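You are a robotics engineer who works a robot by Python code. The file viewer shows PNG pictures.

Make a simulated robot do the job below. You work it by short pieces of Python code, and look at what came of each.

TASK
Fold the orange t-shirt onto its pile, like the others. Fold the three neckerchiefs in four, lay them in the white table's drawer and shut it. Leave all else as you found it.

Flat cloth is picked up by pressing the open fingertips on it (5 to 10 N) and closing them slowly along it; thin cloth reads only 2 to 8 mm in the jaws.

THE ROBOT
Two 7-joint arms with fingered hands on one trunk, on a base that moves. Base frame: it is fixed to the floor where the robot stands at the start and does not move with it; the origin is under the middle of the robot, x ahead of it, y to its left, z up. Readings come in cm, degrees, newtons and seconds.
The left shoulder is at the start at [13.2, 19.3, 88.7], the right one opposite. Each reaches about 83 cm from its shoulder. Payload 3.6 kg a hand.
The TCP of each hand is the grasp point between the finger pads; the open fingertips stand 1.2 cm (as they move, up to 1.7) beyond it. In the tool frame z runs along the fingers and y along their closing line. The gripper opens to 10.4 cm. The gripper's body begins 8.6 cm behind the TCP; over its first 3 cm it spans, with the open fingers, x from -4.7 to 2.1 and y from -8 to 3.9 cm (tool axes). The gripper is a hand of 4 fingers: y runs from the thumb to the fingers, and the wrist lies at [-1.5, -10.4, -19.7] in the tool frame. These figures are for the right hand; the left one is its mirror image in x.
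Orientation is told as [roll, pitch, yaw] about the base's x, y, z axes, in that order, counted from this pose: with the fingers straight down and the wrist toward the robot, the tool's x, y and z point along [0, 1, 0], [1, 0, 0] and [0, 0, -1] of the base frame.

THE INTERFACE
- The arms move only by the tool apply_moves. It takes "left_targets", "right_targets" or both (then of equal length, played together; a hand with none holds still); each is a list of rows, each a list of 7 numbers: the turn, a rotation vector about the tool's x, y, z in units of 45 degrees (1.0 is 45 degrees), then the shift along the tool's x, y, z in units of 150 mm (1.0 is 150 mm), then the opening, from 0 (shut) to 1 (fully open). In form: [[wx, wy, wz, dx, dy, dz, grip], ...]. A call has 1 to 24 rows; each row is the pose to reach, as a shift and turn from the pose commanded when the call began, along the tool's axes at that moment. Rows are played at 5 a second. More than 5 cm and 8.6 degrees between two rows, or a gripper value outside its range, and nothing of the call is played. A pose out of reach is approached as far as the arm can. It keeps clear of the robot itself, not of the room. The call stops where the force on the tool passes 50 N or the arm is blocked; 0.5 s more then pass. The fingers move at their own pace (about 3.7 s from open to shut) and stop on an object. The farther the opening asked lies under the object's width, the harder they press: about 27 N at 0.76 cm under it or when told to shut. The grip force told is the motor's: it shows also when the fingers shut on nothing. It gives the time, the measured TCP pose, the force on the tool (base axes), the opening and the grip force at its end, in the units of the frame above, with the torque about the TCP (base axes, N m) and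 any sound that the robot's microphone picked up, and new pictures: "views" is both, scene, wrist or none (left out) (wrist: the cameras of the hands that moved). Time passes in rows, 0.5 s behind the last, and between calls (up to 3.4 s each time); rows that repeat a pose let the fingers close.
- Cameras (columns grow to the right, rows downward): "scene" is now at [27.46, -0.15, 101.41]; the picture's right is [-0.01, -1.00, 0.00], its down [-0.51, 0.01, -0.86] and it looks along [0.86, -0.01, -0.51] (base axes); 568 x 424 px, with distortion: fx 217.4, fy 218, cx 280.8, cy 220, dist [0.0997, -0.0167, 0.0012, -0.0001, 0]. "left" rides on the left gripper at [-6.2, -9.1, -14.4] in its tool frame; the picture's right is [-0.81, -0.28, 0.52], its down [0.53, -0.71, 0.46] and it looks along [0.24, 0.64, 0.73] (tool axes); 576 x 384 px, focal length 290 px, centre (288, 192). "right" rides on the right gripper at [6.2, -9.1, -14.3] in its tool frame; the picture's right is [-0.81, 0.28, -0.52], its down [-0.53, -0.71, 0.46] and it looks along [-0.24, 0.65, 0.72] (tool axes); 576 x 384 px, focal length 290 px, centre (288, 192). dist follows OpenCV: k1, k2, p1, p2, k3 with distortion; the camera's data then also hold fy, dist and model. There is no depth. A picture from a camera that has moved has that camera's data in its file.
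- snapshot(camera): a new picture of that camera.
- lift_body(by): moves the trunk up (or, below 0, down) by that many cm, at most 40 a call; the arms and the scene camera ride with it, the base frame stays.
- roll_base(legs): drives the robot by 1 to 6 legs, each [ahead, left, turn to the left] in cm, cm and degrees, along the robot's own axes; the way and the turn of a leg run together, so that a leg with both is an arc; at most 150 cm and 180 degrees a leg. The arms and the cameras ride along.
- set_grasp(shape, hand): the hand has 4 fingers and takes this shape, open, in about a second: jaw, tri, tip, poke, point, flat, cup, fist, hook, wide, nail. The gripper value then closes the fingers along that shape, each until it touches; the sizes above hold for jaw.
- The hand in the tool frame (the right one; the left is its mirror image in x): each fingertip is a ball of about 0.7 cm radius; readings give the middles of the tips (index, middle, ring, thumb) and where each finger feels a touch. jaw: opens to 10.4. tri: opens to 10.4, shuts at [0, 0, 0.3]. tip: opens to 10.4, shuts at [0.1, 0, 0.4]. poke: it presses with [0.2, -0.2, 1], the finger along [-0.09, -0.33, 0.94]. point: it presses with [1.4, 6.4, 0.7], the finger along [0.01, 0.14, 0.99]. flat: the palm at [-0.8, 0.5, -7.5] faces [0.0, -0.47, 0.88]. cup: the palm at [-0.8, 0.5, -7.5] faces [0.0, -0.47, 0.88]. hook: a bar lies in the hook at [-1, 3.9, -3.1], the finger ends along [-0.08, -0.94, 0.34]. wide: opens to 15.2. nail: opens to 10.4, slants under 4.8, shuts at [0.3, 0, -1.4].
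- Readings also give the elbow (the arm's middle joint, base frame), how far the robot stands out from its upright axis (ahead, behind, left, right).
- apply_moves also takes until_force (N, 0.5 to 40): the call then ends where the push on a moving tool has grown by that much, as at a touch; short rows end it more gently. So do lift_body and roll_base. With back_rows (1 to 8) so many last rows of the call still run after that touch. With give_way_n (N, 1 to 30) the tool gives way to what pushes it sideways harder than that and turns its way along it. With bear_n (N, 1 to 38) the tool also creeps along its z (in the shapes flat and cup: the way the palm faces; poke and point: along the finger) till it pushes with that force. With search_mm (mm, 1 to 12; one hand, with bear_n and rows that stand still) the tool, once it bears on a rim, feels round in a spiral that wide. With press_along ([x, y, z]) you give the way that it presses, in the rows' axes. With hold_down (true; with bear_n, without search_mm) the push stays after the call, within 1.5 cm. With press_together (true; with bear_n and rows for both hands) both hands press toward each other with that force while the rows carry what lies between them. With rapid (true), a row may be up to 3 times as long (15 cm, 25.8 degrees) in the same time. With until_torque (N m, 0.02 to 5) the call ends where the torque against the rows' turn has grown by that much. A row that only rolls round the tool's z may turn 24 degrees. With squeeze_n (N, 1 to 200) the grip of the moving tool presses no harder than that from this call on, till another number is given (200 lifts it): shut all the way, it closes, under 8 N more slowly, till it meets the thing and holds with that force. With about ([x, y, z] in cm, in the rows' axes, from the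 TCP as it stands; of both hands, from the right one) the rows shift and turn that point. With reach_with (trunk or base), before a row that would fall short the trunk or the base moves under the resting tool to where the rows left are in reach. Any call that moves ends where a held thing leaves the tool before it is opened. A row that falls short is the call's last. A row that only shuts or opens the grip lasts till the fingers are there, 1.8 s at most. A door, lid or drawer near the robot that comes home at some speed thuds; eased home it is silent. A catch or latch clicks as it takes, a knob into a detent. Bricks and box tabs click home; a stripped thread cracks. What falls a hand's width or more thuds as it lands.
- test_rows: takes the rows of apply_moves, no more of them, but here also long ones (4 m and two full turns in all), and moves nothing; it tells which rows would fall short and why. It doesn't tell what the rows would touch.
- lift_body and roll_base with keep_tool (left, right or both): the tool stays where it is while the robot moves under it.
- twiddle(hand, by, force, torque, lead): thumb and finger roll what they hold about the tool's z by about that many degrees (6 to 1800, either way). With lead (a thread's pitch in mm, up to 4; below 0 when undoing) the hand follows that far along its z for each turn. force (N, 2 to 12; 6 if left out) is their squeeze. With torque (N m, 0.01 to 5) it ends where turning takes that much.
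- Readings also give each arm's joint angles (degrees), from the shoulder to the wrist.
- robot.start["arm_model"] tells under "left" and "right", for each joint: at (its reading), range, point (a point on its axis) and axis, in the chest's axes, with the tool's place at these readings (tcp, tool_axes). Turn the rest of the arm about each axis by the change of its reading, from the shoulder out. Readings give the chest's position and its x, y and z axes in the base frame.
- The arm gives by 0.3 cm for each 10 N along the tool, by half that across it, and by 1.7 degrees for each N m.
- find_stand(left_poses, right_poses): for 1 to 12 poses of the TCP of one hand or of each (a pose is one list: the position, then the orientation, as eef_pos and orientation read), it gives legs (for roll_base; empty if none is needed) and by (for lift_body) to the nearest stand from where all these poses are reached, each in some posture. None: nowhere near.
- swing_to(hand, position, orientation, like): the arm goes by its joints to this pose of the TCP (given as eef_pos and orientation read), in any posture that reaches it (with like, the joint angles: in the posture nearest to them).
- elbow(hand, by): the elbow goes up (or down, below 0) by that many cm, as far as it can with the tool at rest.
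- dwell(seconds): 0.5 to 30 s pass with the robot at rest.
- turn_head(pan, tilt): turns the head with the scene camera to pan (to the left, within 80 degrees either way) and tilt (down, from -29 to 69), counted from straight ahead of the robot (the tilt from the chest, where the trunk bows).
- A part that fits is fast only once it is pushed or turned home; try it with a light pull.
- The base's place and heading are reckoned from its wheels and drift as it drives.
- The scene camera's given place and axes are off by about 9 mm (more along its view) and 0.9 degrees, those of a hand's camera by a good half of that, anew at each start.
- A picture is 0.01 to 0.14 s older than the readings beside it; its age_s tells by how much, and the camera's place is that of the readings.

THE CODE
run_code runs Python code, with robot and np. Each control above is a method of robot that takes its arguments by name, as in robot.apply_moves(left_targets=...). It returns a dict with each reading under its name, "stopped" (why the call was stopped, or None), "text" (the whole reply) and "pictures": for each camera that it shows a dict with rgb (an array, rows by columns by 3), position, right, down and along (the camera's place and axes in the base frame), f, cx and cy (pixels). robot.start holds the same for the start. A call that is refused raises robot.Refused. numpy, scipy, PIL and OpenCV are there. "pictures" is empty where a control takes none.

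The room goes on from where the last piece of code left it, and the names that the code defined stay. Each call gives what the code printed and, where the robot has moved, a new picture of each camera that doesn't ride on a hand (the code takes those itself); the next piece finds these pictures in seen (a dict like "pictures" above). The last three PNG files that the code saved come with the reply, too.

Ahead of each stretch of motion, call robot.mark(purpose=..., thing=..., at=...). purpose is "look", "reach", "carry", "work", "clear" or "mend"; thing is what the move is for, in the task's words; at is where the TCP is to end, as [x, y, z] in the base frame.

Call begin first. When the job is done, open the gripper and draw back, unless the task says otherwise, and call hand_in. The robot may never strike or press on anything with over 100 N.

Request:
begin()

```text
The code runs in /workdir/runs/start0.
t: 0.0
left_eef_pos: [52.57, 24.93, 83.01]
left_orientation: [0.0, -0.1, 0.0]
left_force: [0.0, 0.0, 0.0]
left_ft_torque: [0.0, 0.0, 0.0]
left_width: 10.37
left_finger_force: 0.1
left_shape: jaw
left_fingertips: [[-0.63, 5.77, 0.3], [1.11, 5.98, 0.41], [2.65, 5.97, -0.06], [-0.02, -5.9, 0.19]]
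left_joint angles: [122.8, 66.0, -46.9, 125.1, 74.2, -98.1, 50.9]
left_elbow: [27.9, 46.9, 87.9]
right_eef_pos: [52.37, -25.1, 84.29]
right_orientation: [-0.2, 0.0, 0.0]
right_force: [0.0, 0.0, 0.0]
right_ft_torque: [0.0, 0.0, 0.0]
right_width: 10.37
right_finger_force: 0.1
right_shape: jaw
right_fingertips: [[0.6, 5.74, 0.22], [-1.09, 5.84, 0.35], [-2.86, 5.91, 0.07], [-0.01, -5.96, 0.23]]
right_joint angles: [128.8, 66.8, -51.4, 124.1, 76.6, -97.8, 50.9]
right_elbow: [27.7, -47.0, 89.3]
trunk travel left (down, up): [-12.4, 41.2]
robot x, y, heading: [-0.48, 0.18, 0.0]
stands out: [60.0, 30.0, 54.0, 54.0]
chest position: [11.75, -0.0, 90.13]
chest axes: [[0.7216, 0.0, -0.6923], [0.0, 1.0, 0.0], [0.6923, 0.0, 0.7216]]
head pan, tilt: [-0.9, 30.7]
at 0 s; pictures: scene
```

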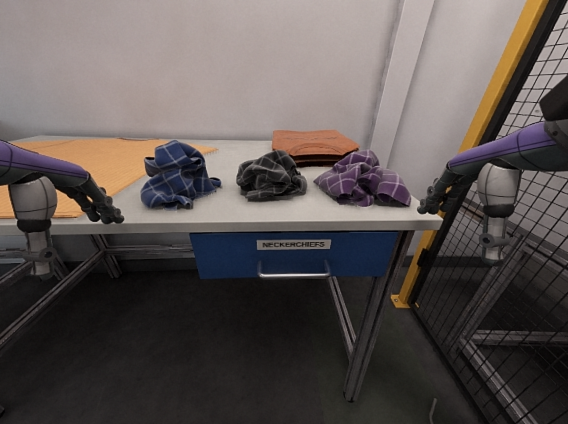

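```python
import numpy as np, cv2, json
from PIL import Image
print(robot.start.keys())
print(robot.start['text'])
for k,v in robot.start['pictures'].items():
    print(k,{a:(b if a!='rgb' else b.shape) for a,b in v.items()})
print(json.dumps(robot.start['arm_model'],default=lambda x:x.tolist()))
def save(p,name,s=2,crop=None):
    im=p['rgb'] if isinstance(p,dict) else p
    if crop: im=im[crop[1]:crop[3],crop[0]:crop[2]]
    Image.fromarray(im).resize((int(im.shape[1]*s),int(im.shape[0]*s)),Image.LANCZOS).save(name)
save(robot.start['pictures']['scene'],'a.png',2.5)
for c in ['left','right']:
    r=robot.snapshot(camera=c); save(r['pictures'][c],c+'.png',1.5)
print([x for x in dir(robot) if not x.startswith('_')])
```

```text
dict_keys(['stopped', 'text', 't', 'left_eef_pos', 'left_orientation', 'left_force', 'left_ft_torque', 'left_width', 'left_finger_force', 'left_shape', 'left_fingertips', 'left_joint angles', 'left_elbow', 'right_eef_pos', 'right_orientation', 'right_force', 'right_ft_torque', 'right_width', 'right_finger_force', 'right_shape', 'right_fingertips', 'right_joint angles', 'right_elbow', 'trunk travel left (down, up)', 'robot x, y, heading', 'stands out', 'chest position', 'chest axes', 'head pan, tilt', 'pictures', 'arm_model'])
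t: 0.0
left_eef_pos: [52.57, 24.93, 83.01]
left_orientation: [0.0, -0.1, 0.0]
left_force: [0.0, 0.0, 0.0]
left_ft_torque: [0.0, 0.0, 0.0]
left_width: 10.37
left_finger_force: 0.1
left_shape: jaw
left_fingertips: [[-0.63, 5.77, 0.3], [1.11, 5.98, 0.41], [2.65, 5.97, -0.06], [-0.02, -5.9, 0.19]]
left_joint angles: [122.8, 66.0, -46.9, 125.1, 74.2, -98.1, 50.9]
left_elbow: [27.9, 46.9, 87.9]
right_eef_pos: [52.37, -25.1, 84.29]
right_orientation: [-0.2, 0.0, 0.0]
right_force: [0.0, 0.0, 0.0]
right_ft_torque: [0.0, 0.0, 0.0]
right_width: 10.37
right_finger_force: 0.1
right_shape: jaw
right_fingertips: [[0.6, 5.74, 0.22], [-1.09, 5.84, 0.35], [-2.86, 5.91, 0.07], [-0.01, -5.96, 0.23]]
right_joint angles: [128.8, 66.8, -51.4, 124.1, 76.6, -97.8, 50.9]
right_elbow: [27.7, -47.0, 89.3]
trunk travel left (down, up): [-12.4, 41.2]
robot x, y, heading: [-0.48, 0.18, 0.0]
stands out: [60.0, 30.0, 54.0, 54.0]
chest position: [11.75, -0.0, 90.13]
chest axes: [[0.7216, 0.0, -0.6923], [0.0, 1.0, 0.0], [0.6923, 0.0, 0.7216]]
head pan, tilt: [-0.9, 30.7]
scene {'position': array([ 27.46,  -0.15, 101.41]), 'right': array([-0.015 , -0.9999,  0.    ]), 'down': array([-0.5109,  0.0076, -0.8596]), 'along': array([ 0.8595, -0.0129, -0.511 ]), 'f': 217.4, 'cx': 280.8, 'cy': 220.0, 'fy': 218.0, 'dist': array([ 0.0997, -0.0167,  0.0012, -0.0001,  0.    ]), 'model': 'radial', 'age_s': 0.088, 'rgb': (424, 568, 3)}
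right {'position': array([ 43.25, -18.93,  98.56]), 'right': array([ 0.2745, -0.8089,  0.5199]), 'down': array([-0.7131, -0.5339, -0.4543]), 'along': array([ 0.6451, -0.2461, -0.7233]), 'f': 290.1, 'cx': 288.0, 'cy': 192.0, 'age_s': 0.093, 'rgb': (384, 576, 3)}
left {'position': array([43.35, 18.75, 97.23]), 'right': array([-0.2751, -0.8107, -0.5168]), 'down': array([-0.7121,  0.533 , -0.457 ]), 'along': array([ 0.6459,  0.2423, -0.7239]), 'f': 290.1, 'cx': 288.0, 'cy': 192.0, 'age_s': 0.099, 'rgb': (384, 576, 3)}
{"left": {"at": [122.85, 66.0, -46.95, 125.1, 74.18, -98.09, 50.94], "range": [[-66.0, 170.0], [-23.0, 147.0], [-147.0, 147.0], [2.0, 144.0], [-164.0, 164.0], [-115.0, 115.0], [-172.0, 172.0]], "point": [[2.0, 12.46, 0.0], [2.0, 19.26, 0.0], [5.2, 27.81, 2.06], [13.22, 46.9, 9.61], [13.98, 41.5, 17.59], [13.19, 26.45, 30.1], [18.62, 26.44, 29.23]], "axis": [[0.0, -1.0, 0.0], [-0.5424, 0.0, 0.8401], [-0.3417, -0.9136, -0.2206], [0.9203, -0.2776, -0.2757], [0.0405, 0.7684, -0.6387], [-0.1236, -0.6304, -0.7664], [-0.9873, 0.0007, 0.1587]], "slides": [false, false, false, false, false, false, false], "tcp": [34.38, 24.93, 23.12], "tool_axes": [[0.0007, 1.0, -0.0005], [0.7209, -0.0001, 0.693], [0.693, -0.0009, -0.7209]]}, "right": {"at": [128.81, 66.78, -51.41, 124.13, 76.61, -97.76, 50.93], "range": [[-66.0, 170.0], [-23.0, 147.0], [-147.0, 147.0], [2.0, 144.0], [-164.0, 164.0], [-115.0, 115.0], [-172.0, 172.0]], "point": [[2.0, -12.46, 0.0], [2.0, -19.26, 0.0], [4.88, -27.86, 2.31], [12.08, -47.03, 10.44], [12.8, -41.65, 18.43], [12.16, -26.55, 30.9], [17.59, -26.56, 30.02]], "axis": [[0.0, -1.0, 0.0], [0.6267, 0.0, -0.7793], [0.3073, -0.919, 0.2471], [-0.9365, -0.2459, 0.2499], [-0.0326, 0.7707, 0.6364], [0.1228, -0.6288, 0.7678], [0.9872, -0.0018, -0.1594]], "slides":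 [false, false, false, false, false, false, false], "tcp": [33.36, -25.1, 23.9], "tool_axes": [[0.0015, 1.0, -0.0022], [0.7214, 0.0005, 0.6925], [0.6925, -0.0026, -0.7214]]}}
['Refused', 'start']
at 0 s; pictures: a.png, left.png, right.png
```

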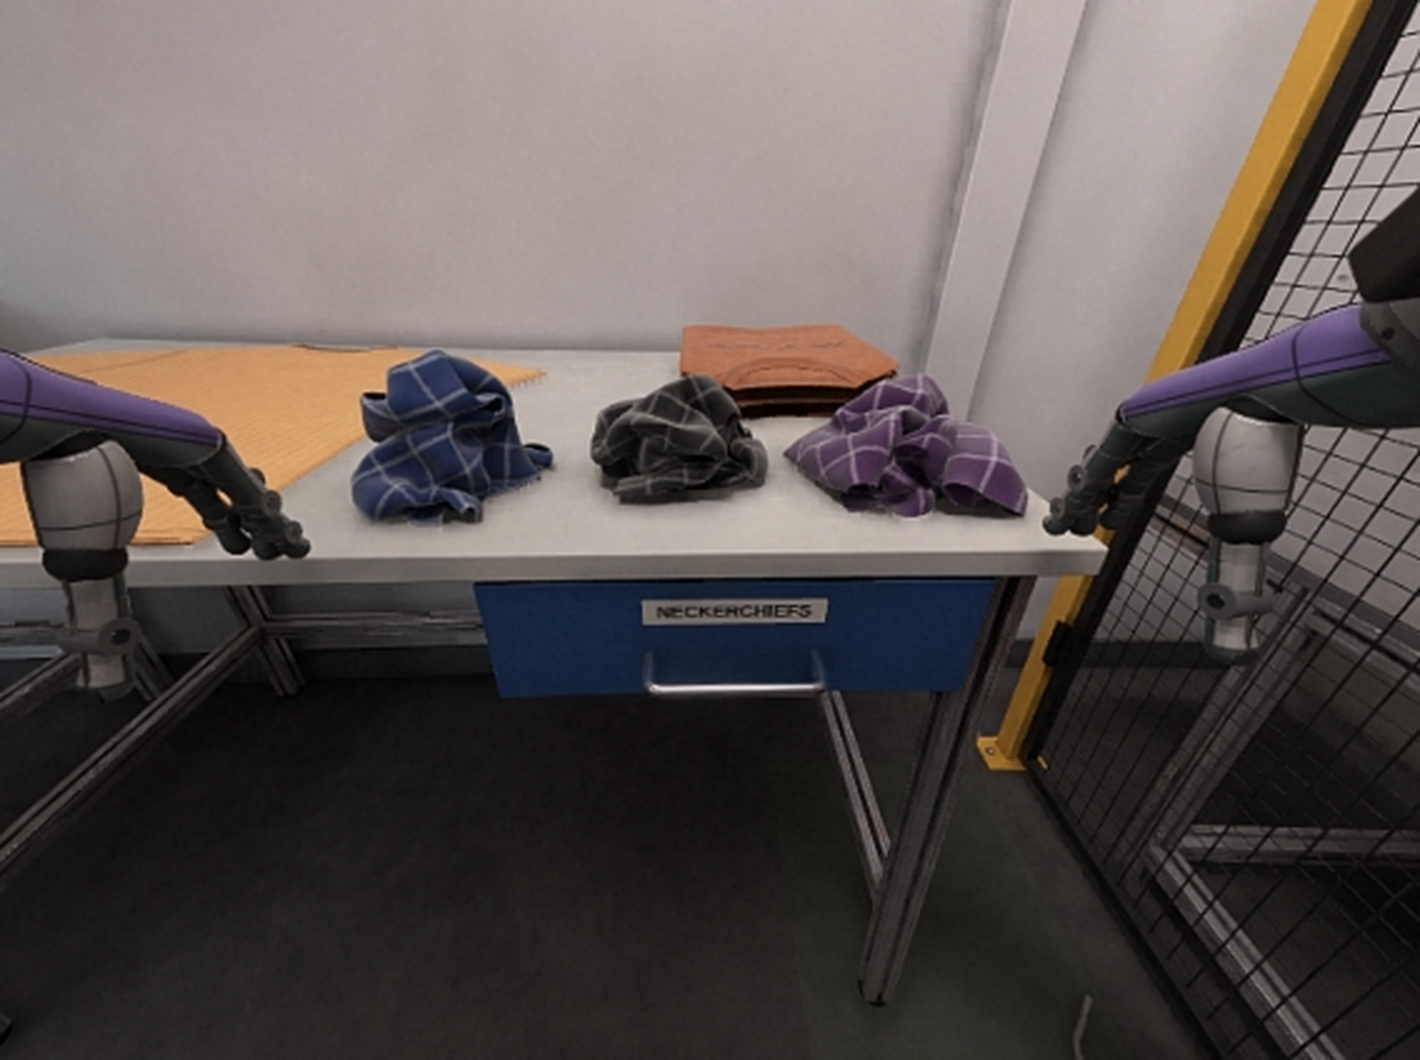

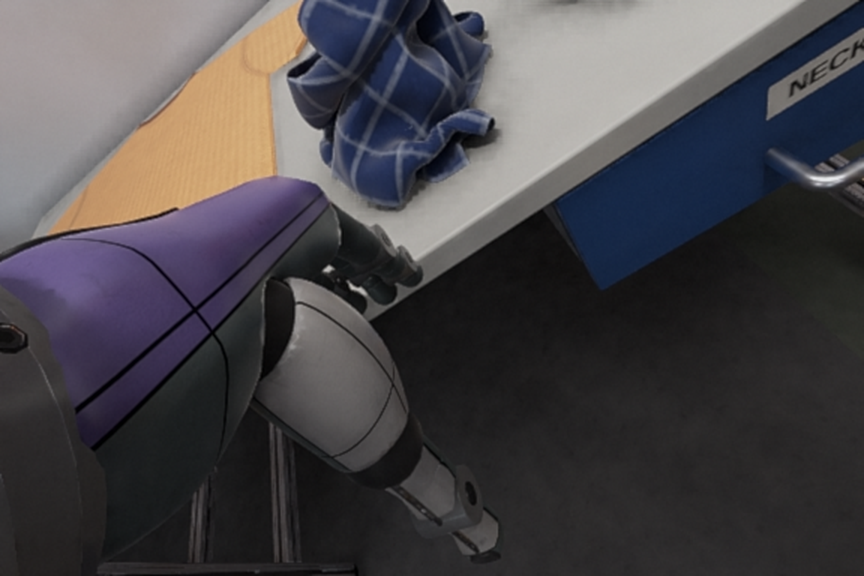

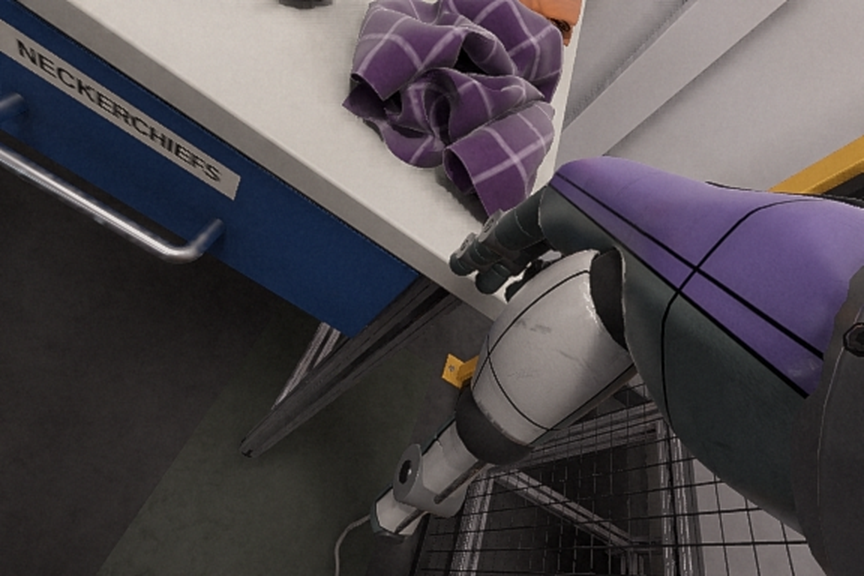

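```python
from scipy.spatial.transform import Rotation as Rot
def Kof(p):
    return np.array([[p['f'],0,p['cx']],[0,p.get('fy',p['f']),p['cy']],[0,0,1.]]), np.array(p.get('dist',np.zeros(5)),float)
def Rof(p):
    M=np.array([p['right'],p['down'],p['along']],float)
    u,s,vt=np.linalg.svd(M); return u@vt
def ray(p,uv):
    K,d=Kof(p)
    x=cv2.undistortPointsIter(np.array(uv,float).reshape(-1,1,2),K,d,None,None,(3,50,1e-9)).reshape(-1,2)
    r=np.c_[x,np.ones(len(x))]@Rof(p)
    return r/np.linalg.norm(r,axis=1,keepdims=True)
def onz(p,uv,z):
    r=ray(p,uv); o=np.array(p['position'],float)
    return (o+r*((z-o[2])/r[:,2:3])).squeeze()
def proj(p,X):
    X=np.array(X,float).reshape(-1,3); K,d=Kof(p)
    c=(X-np.array(p['position']))@Rof(p).T
    x=c[:,0]/c[:,2]; y=c[:,1]/c[:,2]; r2=x*x+y*y
    k=1+d[0]*r2+d[1]*r2**2+d[4]*r2**3
    xd=x*k+2*d[2]*x*y+d[3]*(r2+2*x*x); yd=y*k+d[2]*(r2+2*y*y)+2*d[3]*x*y
    uv=np.c_[K[0,0]*xd+K[0,2],K[1,1]*yd+K[1,2]]
    uv[(c[:,2]<=0.1)|(r2>4)]=-1e4
    return uv.squeeze()
def tri(obs):
    A=np.zeros((3,3));b=np.zeros(3)
    for p,uv in obs:
        r=ray(p,uv)[0];M=np.eye(3)-np.outer(r,r);A+=M;b+=M@np.array(p['position'])
    X=np.linalg.solve(A,b)
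    return X,[float(np.linalg.norm(np.cross(X-p['position'],ray(p,uv)[0]))) for p,uv in obs]
P0=robot.start['pictures']
print(tri([(P0['scene'],(476/2.5,581/2.5)),(P0['left'],(552/1.5,205/1.5))]))
print(tri([(P0['scene'],(500/2.5,696/2.5)),(P0['left'],(602/1.5,290/1.5))]))
print(tri([(P0['scene'],(996/2.5,579/2.5)),(P0['right'],(418/1.5,273/1.5))]))
print(tri([(P0['scene'],(962/2.5,689/2.5)),(P0['right'],(353/1.5,337/1.5))]))
print(tri([(P0['scene'],(827/2.5,599/2.5)),(P0['right'],(240/1.5,177/1.5))]))
print(tri([(P0['scene'],(641/2.5,600/2.5)),(P0['left'],(769/1.5,88/1.5))]))
robot.mark(purpose='look',thing='the table with the t-shirt and neckerchiefs',at=[52.5,25,108])
r=robot.lift_body(by=25); print(r['text'])
r=robot.turn_head(pan=0,tilt=45); print(r['text']); S1=r['pictures']['scene']; save(S1,'a.png',2.5)
print({a:b for a,b in S1.items() if a!='rgb'})
```

```text
(array([61.40827594, 16.39257146, 78.10436974]), [0.6128191534594243, 0.6128191534594583])
(array([60.85142972, 16.2629403 , 67.4031088 ]), [0.30610516363469803, 0.30610516363471474])
(array([ 64.5479383 , -24.97800144,  75.91977573]), [0.5830583871519309, 0.5830583871519394])
(array([ 64.15406938, -24.90048779,  64.19035666]), [0.5904501057756326, 0.5904501057756224])
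(array([ 64.38976691, -11.41752865,  74.12793062]), [0.46096524842609876, 0.46096524842609166])
(array([61.00828919,  4.15143545, 76.6185248 ]), [0.43822895519149685, 0.43822895519150745])
t: 3.8
left_eef_pos: [52.6, 24.96, 107.95]
left_orientation: [-0.1, 0.0, 0.0]
left_force: [0.1, 0.2, 0.1]
left_ft_torque: [-0.02, 0.03, -0.02]
left_width: 10.37
left_finger_force: 0.1
left_shape: jaw
left_fingertips: [[-0.63, 5.77, 0.3], [1.11, 5.98, 0.41], [2.65, 5.97, -0.06], [-0.02, -5.9, 0.19]]
left_joint angles: [98.1, 51.5, -33.0, 113.3, 61.2, -105.7, 40.3]
left_elbow: [27.6, 42.7, 108.6]
right_eef_pos: [52.34, -25.13, 109.21]
right_orientation: [0.1, 0.0, 0.0]
right_force: [-0.1, 0.4, -0.8]
right_ft_torque: [-0.04, -0.08, -0.04]
right_width: 10.37
right_finger_force: 0.0
right_shape: jaw
right_fingertips: [[0.6, 5.74, 0.22], [-1.09, 5.84, 0.35], [-2.86, 5.91, 0.07], [-0.01, -5.96, 0.23]]
right_joint angles: [101.0, 52.1, -34.3, 112.7, 63.1, -106.3, 40.6]
right_elbow: [27.6, -42.9, 109.7]
trunk travel left (down, up): [-37.4, 16.2]
robot x, y, heading: [-0.48, 0.18, 0.0]
stands out: [60.0, 27.0, 51.0, 51.0]
chest position: [5.79, 0.0, 115.1]
chest axes: [[0.8649, 0.0, -0.5019], [0.0, 1.0, 0.0], [0.5019, 0.0, 0.8649]]
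head pan, tilt: [-0.9, 30.7]
t: 4.9
left_eef_pos: [52.6, 24.96, 108.0]
left_orientation: [-0.1, 0.0, 0.0]
left_force: [0.1, 0.2, 0.2]
left_ft_torque: [-0.02, 0.03, -0.02]
left_width: 10.37
left_finger_force: 0.0
left_shape: jaw
left_fingertips: [[-0.63, 5.77, 0.3], [1.11, 5.98, 0.41], [2.65, 5.97, -0.06], [-0.02, -5.9, 0.19]]
left_joint angles: [98.1, 51.5, -33.0, 113.3, 61.2, -105.7, 40.3]
left_elbow: [27.6, 42.7, 108.6]
right_eef_pos: [52.34, -25.11, 109.26]
right_orientation: [0.1, 0.0, 0.0]
right_force: [0.0, 0.6, -0.5]
right_ft_torque: [-0.07, -0.05, -0.05]
right_width: 10.37
right_finger_force: 0.1
right_shape: jaw
right_fingertips: [[0.6, 5.74, 0.22], [-1.09, 5.84, 0.35], [-2.86, 5.91, 0.07], [-0.01, -5.96, 0.23]]
right_joint angles: [101.1, 52.1, -34.4, 112.7, 63.1, -106.3, 40.6]
right_elbow: [27.7, -42.9, 109.7]
trunk travel left (down, up): [-37.4, 16.2]
robot x, y, heading: [-0.48, 0.18, 0.0]
stands out: [60.0, 27.0, 51.0, 51.0]
chest position: [5.8, 0.0, 115.1]
chest axes: [[0.8649, 0.0, -0.5019], [0.0, 1.0, 0.0], [0.5019, 0.0, 0.8649]]
head pan, tilt: [-0.1, 45.0]
{'position': array([ 1.9220e+01, -1.0000e-02,  1.2518e+02]), 'right': array([-0.0017, -1.    ,  0.    ]), 'down': array([-0.7077,  0.0012, -0.7065]), 'along': array([ 0.7065, -0.0012, -0.7077]), 'f': 217.4, 'cx': 280.8, 'cy': 220.0, 'fy': 218.0, 'dist': array([ 0.0997, -0.0167,  0.0012, -0.0001,  0.    ]), 'model': 'radial', 'age_s': 0.088}
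at 5 s; pictures: scene, a.png
```

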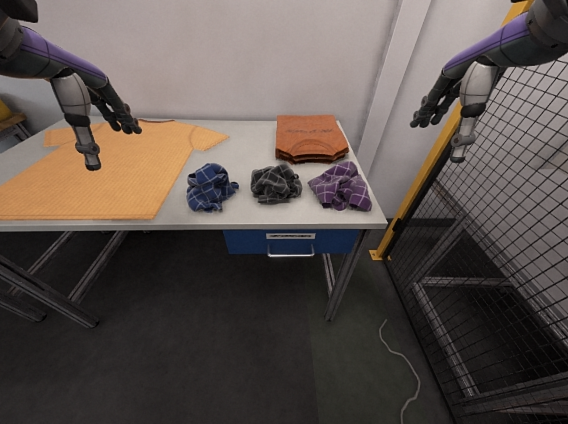

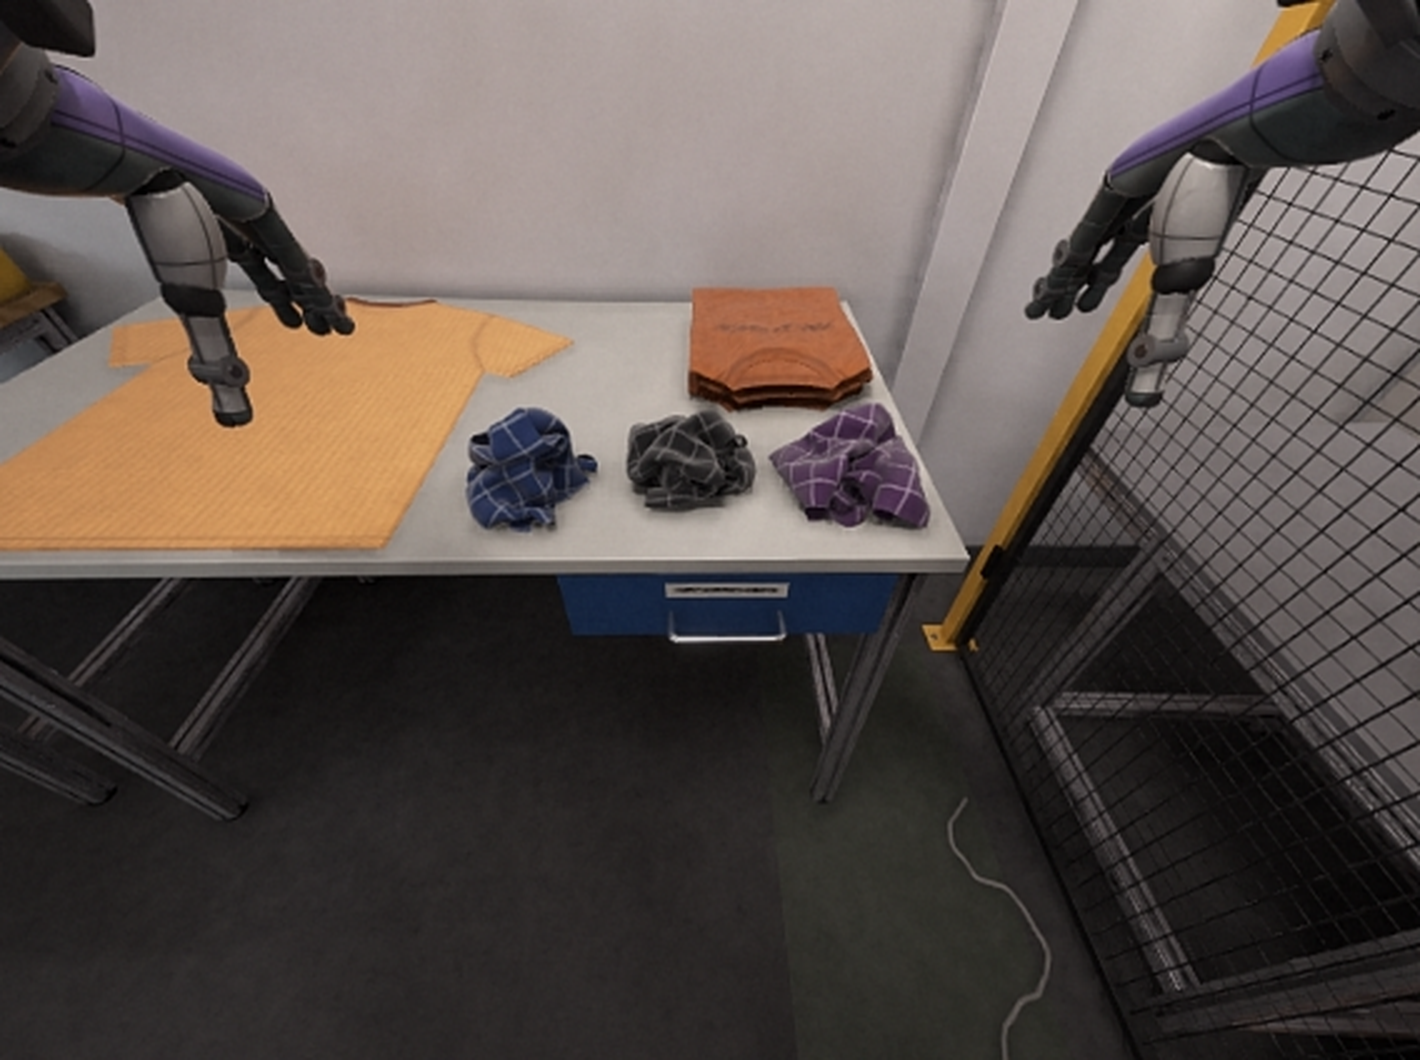

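```python
L1=robot.snapshot(camera='left')['pictures']['left']; R1=robot.snapshot(camera='right')['pictures']['right']
r=robot.turn_head(pan=42,tilt=40); S2=r['pictures']['scene']; save(S2,'a.png',2.5)
save(L1,'left.png',2);save(R1,'right.png',2)
```

```text
at 6 s; pictures: scene, a.png, left.png, right.png
```

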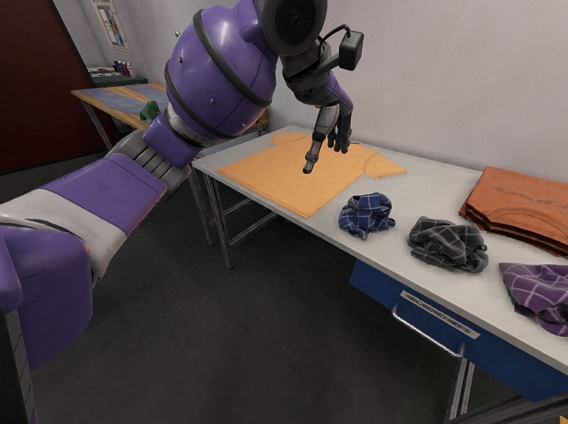

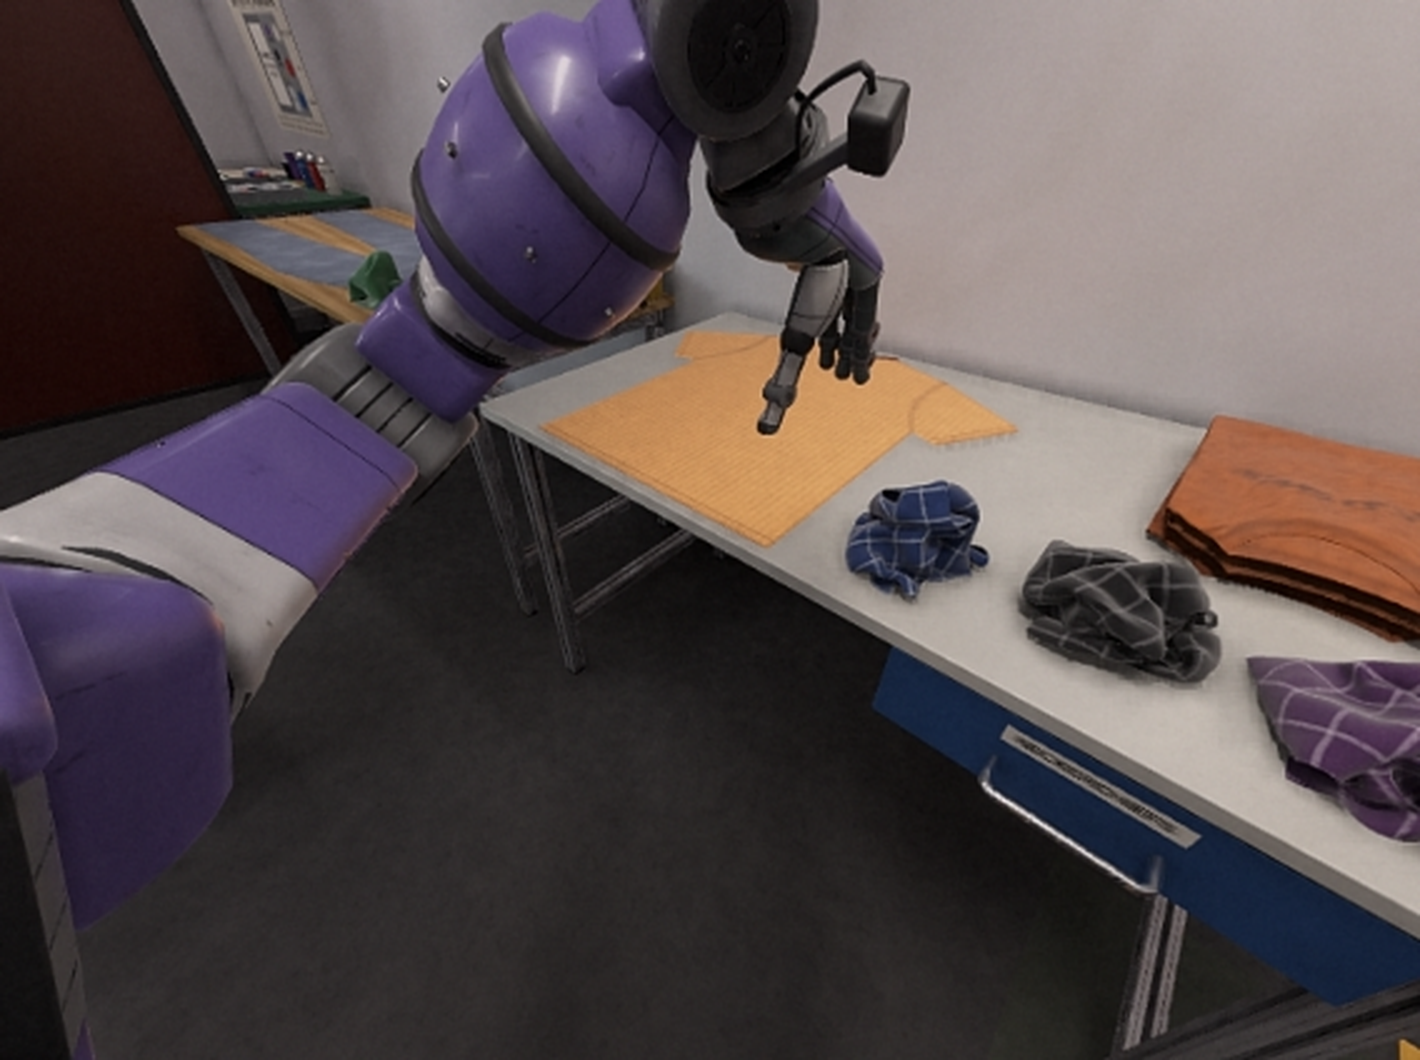

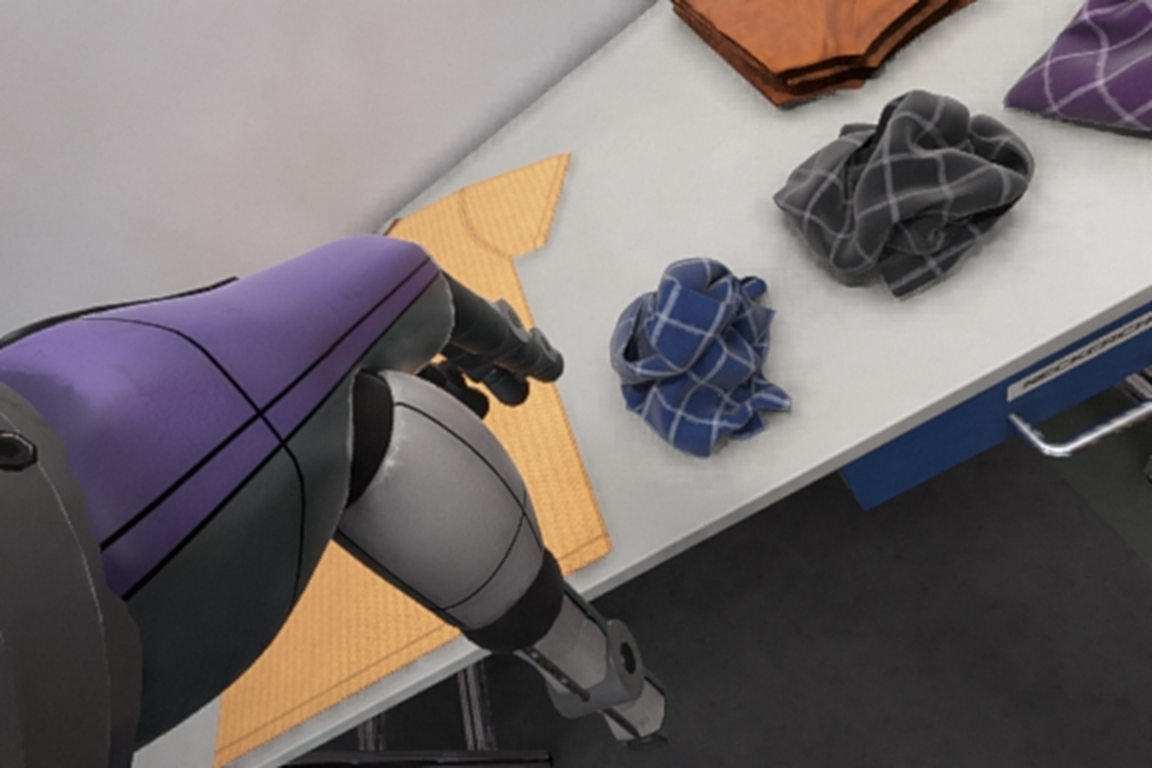

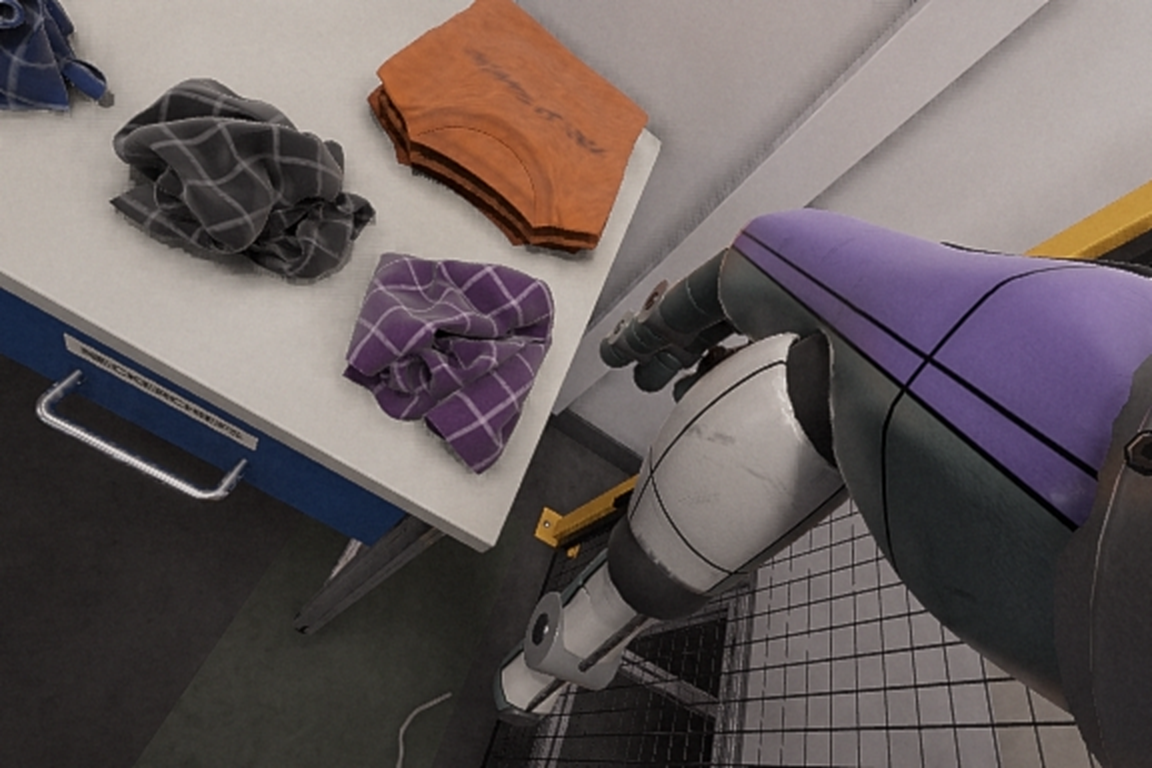

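```python
S0=P0['scene'];L0=P0['left'];R0=P0['right']
np.set_printoptions(precision=2,suppress=True,linewidth=160)
def T(name,*obs):
    X,e=tri([(p,(u/s,v/s)) for p,u,v,s in obs]); print(name,X,np.array(e)); return X
T('table FR',(S0,1108,548,2.5),(S1,968,559,2.5),(R1,491,546,2))
T('hem R',(S0,192,544,2.5),(S1,385,548,2.5),(S2,767,547,2.5),(L1,611,551,2))
T('hem L',(S2,541,427,2.5),(L1,215,766,2))
T('sleeve R tip',(S0,547,373,2.5),(S1,573,342,2.5),(S2,1017,431,2.5),(L1,571,153,2))
T('sleeve R low',(S1,511,377,2.5),(S2,932,446,2.5),(L1,544,247,2))
T('pile BL',(S0,684,326,2.5),(S1,693,289,2.5),(S2,1217,416,2.5))
T('pile BR',(S0,841,325,2.5),(S1,835,288,2.5),(R1,647,118,2))
T('purple corner',(S0,783,455,2.5),(S1,770,456,2.5),(S2,1248,658,2.5),(L1,1004,102,2),(R1,382,253,2))
T('table BR',(S1,847,302,2.5),(R1,661,143,2))
save(S1,'a.png',6,(255,100,385,200))
save(R1,'b.png',5,(170,0,340,140))
save(S0,'c.png',8,(260,115,375,185))
```

```text
table FR [ 62.89 -30.98  79.91] [0.47 0.68 1.06]
hem R [63.16 35.29 81.12] [0.22 0.35 0.77 0.44]
hem L [65.   87.53 78.74] [0.56 0.56]
sleeve R tip [112.78  22.19  82.12] [0.46 0.44 0.91 0.69]
sleeve R low [98.12 29.74 83.28] [0.61 0.95 0.36]
pile BL [126.25   1.66  86.23] [0.29 0.28 0.55]
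pile BR [130.33 -26.45  85.02] [0.76 0.7  1.25]
purple corner [81.6  -9.9  80.52] [0.47 0.53 0.94 0.97 1.16]
table BR [150.46 -34.13  74.01] [0.63 0.63]
at 6 s; pictures: a.png, b.png, c.png
```

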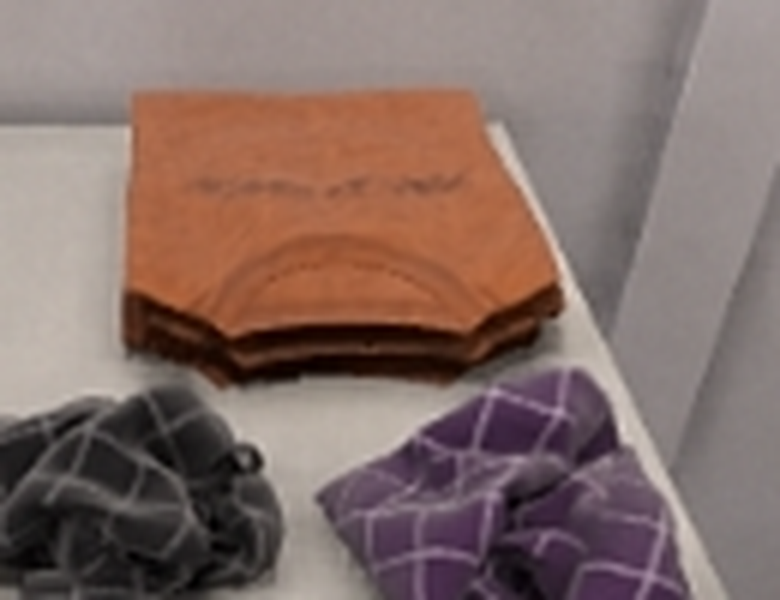

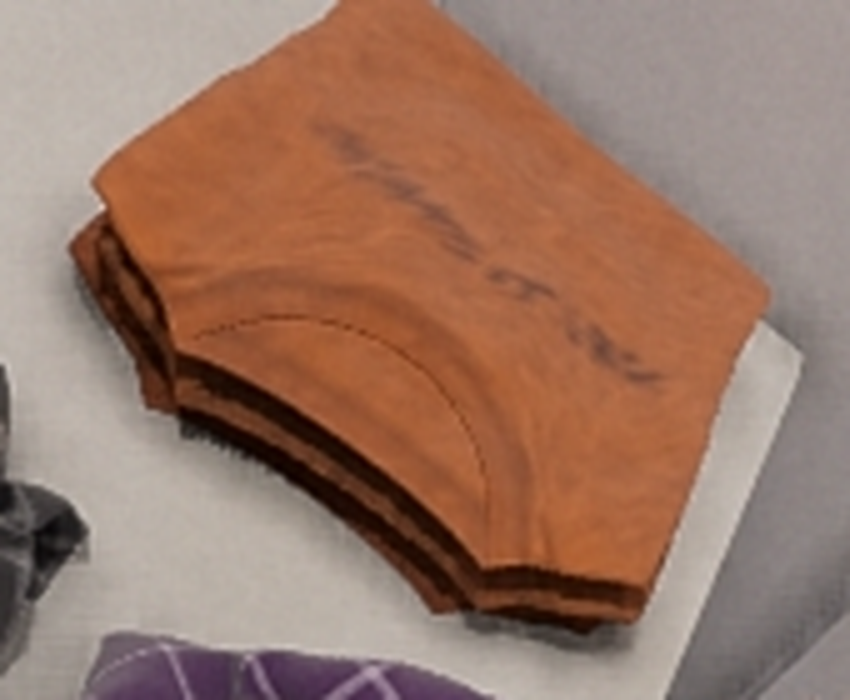

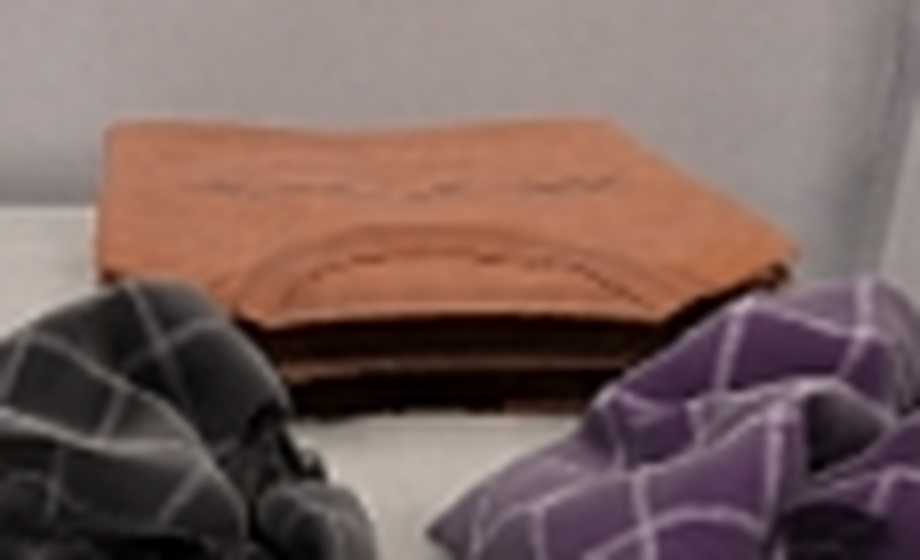

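```python
def ortho(p,z=80,xr=(55,140),yr=(-40,115),s=8,grid=10,name=None,pts=None):
    xs=xr[1]-np.arange(int((xr[1]-xr[0])*s))/s; ys=yr[1]-np.arange(int((yr[1]-yr[0])*s))/s
    X,Y=np.meshgrid(xs,ys,indexing='ij')
    uv=proj(p,np.c_[X.ravel(),Y.ravel(),np.full(X.size,z)]).reshape(X.shape+(2,)).astype(np.float32)
    im=cv2.remap(p['rgb'],uv[...,0],uv[...,1],cv2.INTER_CUBIC)
    im=np.ascontiguousarray(im)
    if grid:
        ov=im.copy()
        for x in range(int(np.ceil(xr[0]/grid)*grid),int(xr[1])+1,grid):
            v=int((xr[1]-x)*s); cv2.line(ov,(0,v),(im.shape[1],v),(0,255,255),1); cv2.putText(im,str(x),(2,v-2),0,0.45,(255,255,0),1);cv2.putText(ov,str(x),(2,v-2),0,0.45,(255,255,0),1)
        for y in range(int(np.ceil(yr[0]/grid)*grid),int(yr[1])+1,grid):
            u=int((yr[1]-y)*s); cv2.line(ov,(u,0),(u,im.shape[0]),(0,255,255),1); cv2.putText(im,str(y),(u+2,12),0,0.45,(255,255,0),1);cv2.putText(ov,str(y),(u+2,12),0,0.45,(255,255,0),1)
        im=cv2.addWeighted(im,0.7,ov,0.3,0)
    if pts is not None:
        for q in pts: cv2.circle(im,(int((yr[1]-q[1])*s),int((xr[1]-q[0])*s)),4,(255,0,0),1)
    if name: Image.fromarray(im).save(name)
    return im
ortho(S1,name='a.png',xr=(55,150));ortho(S2,name='b.png',xr=(55,150));ortho(L1,name='c.png',xr=(55,150));
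```

```text
at 6 s; pictures: a.png, b.png, c.png
```

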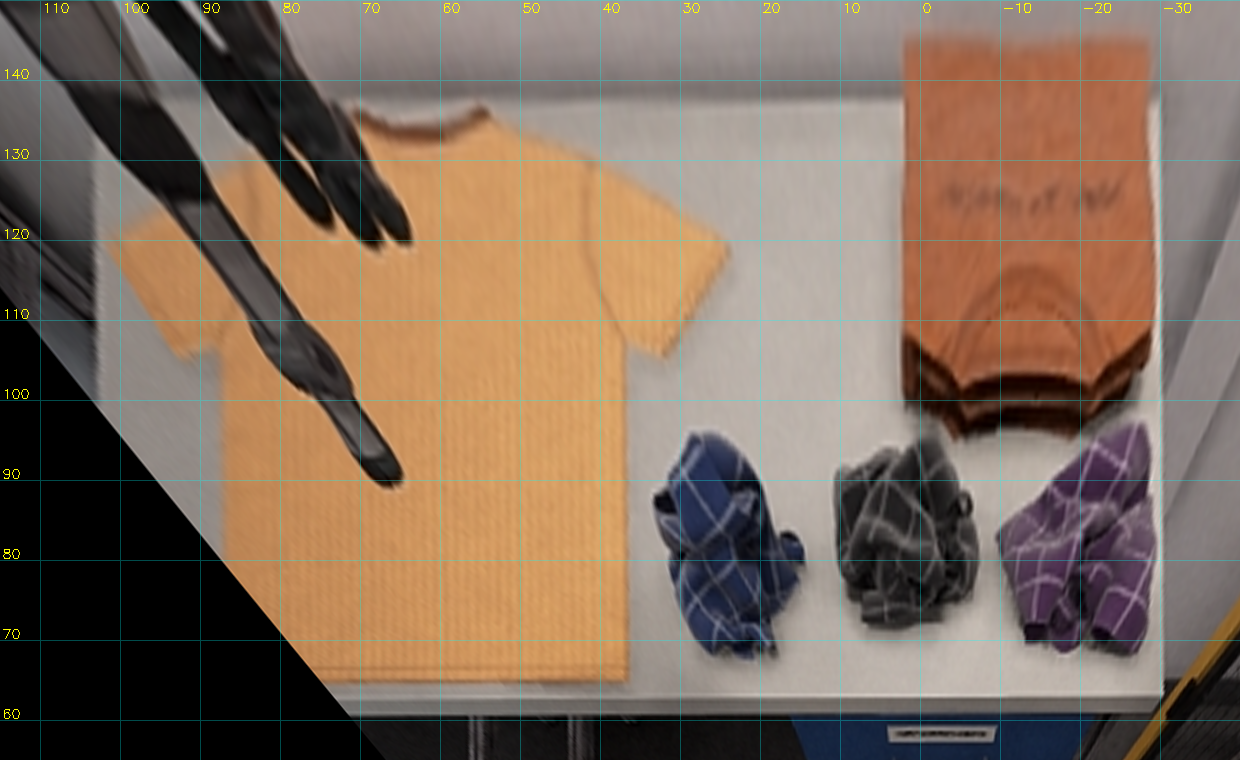

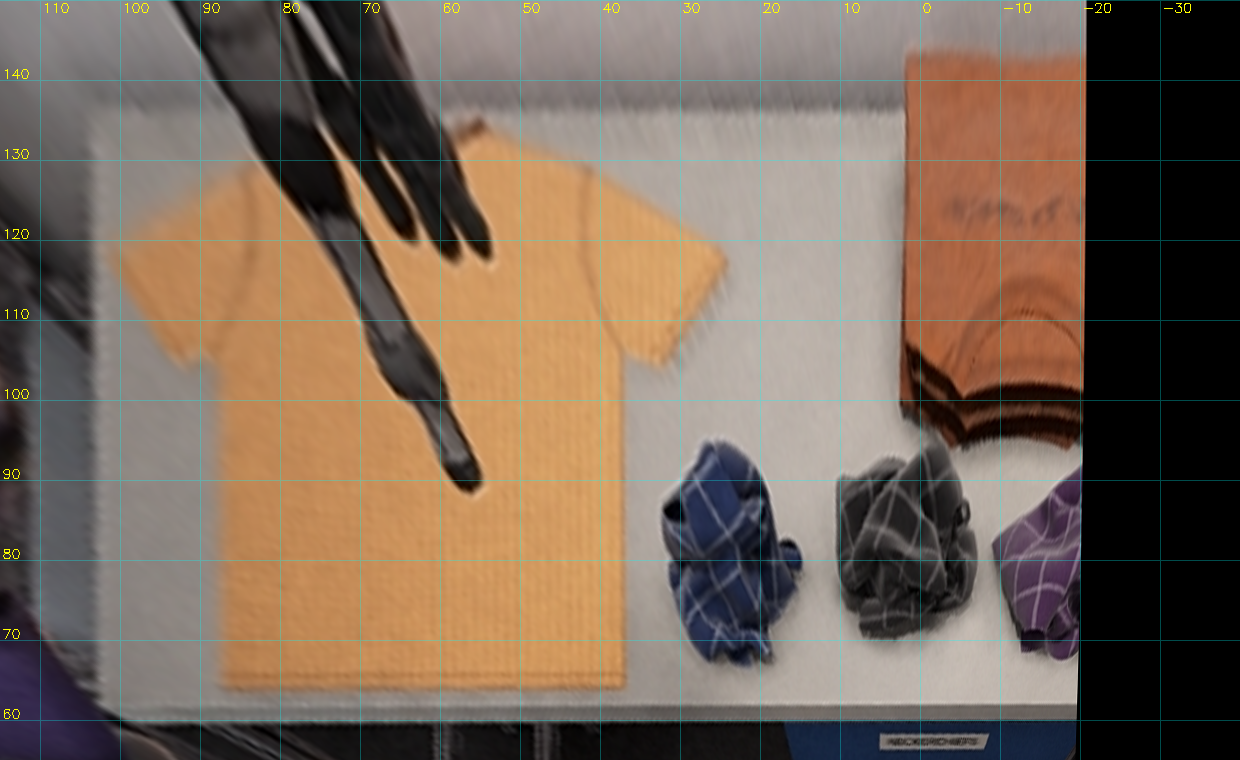

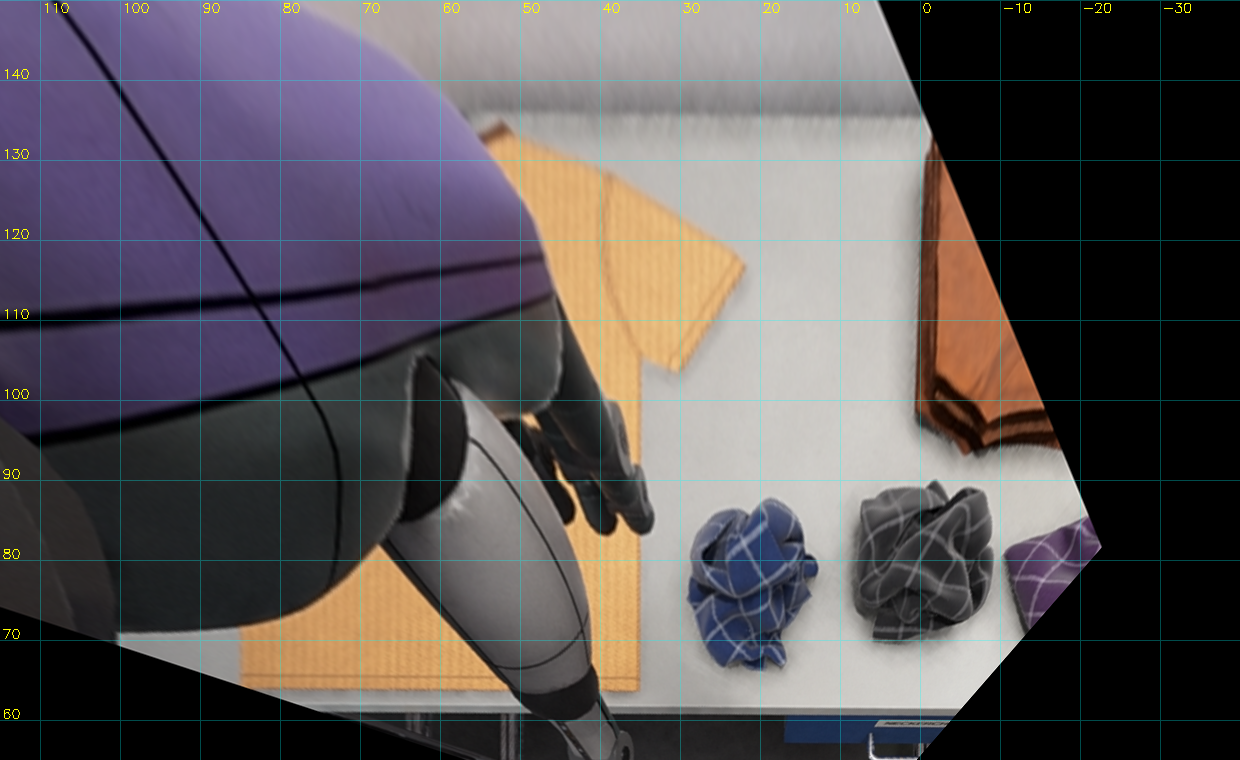

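```python
robot.mark(purpose='look',thing='floor and base before the table',at=[52.6,25,108])
r=robot.turn_head(pan=0,tilt=69); S3=r['pictures']['scene']; save(S3,'a.png',2); last=r
print({a:b for a,b in S3.items() if a!='rgb'})
for x in [100,110,120,130]:
    try:
        q=robot.find_stand(left_poses=[[x,45,81,0,0,0]]); print(x,q['text'])
    except Exception as e: print(e)
q=robot.find_stand(left_poses=[[120,35,81,0,0,0]],right_poses=[[68,38,81,0,0,0]]); print(q)
```

```text
{'position': array([ 16.26,   0.01, 122.02]), 'right': array([ 0., -1.,  0.]), 'down': array([-0.93, -0.  , -0.36]), 'along': array([ 0.36,  0.  , -0.93]), 'f': 217.4, 'cx': 280.8, 'cy': 220.0, 'fy': 218.0, 'dist': array([ 0.1 , -0.02,  0.  , -0.  ,  0.  ]), 'model': 'radial', 'age_s': 0.098}
100 legs: [[37.5, 15.0, 0.0]]
by: 0.0
110 legs: [[45.0, 15.0, 0.0]]
by: -10.0
120 legs: [[52.5, 22.5, 0.0]]
by: -10.0
130 legs: [[60.0, 30.0, 0.0], [0.0, 0.0, -15.0]]
by: 0.0
{'stopped': None, 'text': 'legs: [[45.0, 15.0, 0.0], [0.0, 0.0, -60.0]]\nby: -10.0', 'legs': [[45.0, 15.0, 0.0], [0.0, 0.0, -60.0]], 'by': -10.0, 'pictures': {}}
at 8 s; pictures: scene, a.png
```

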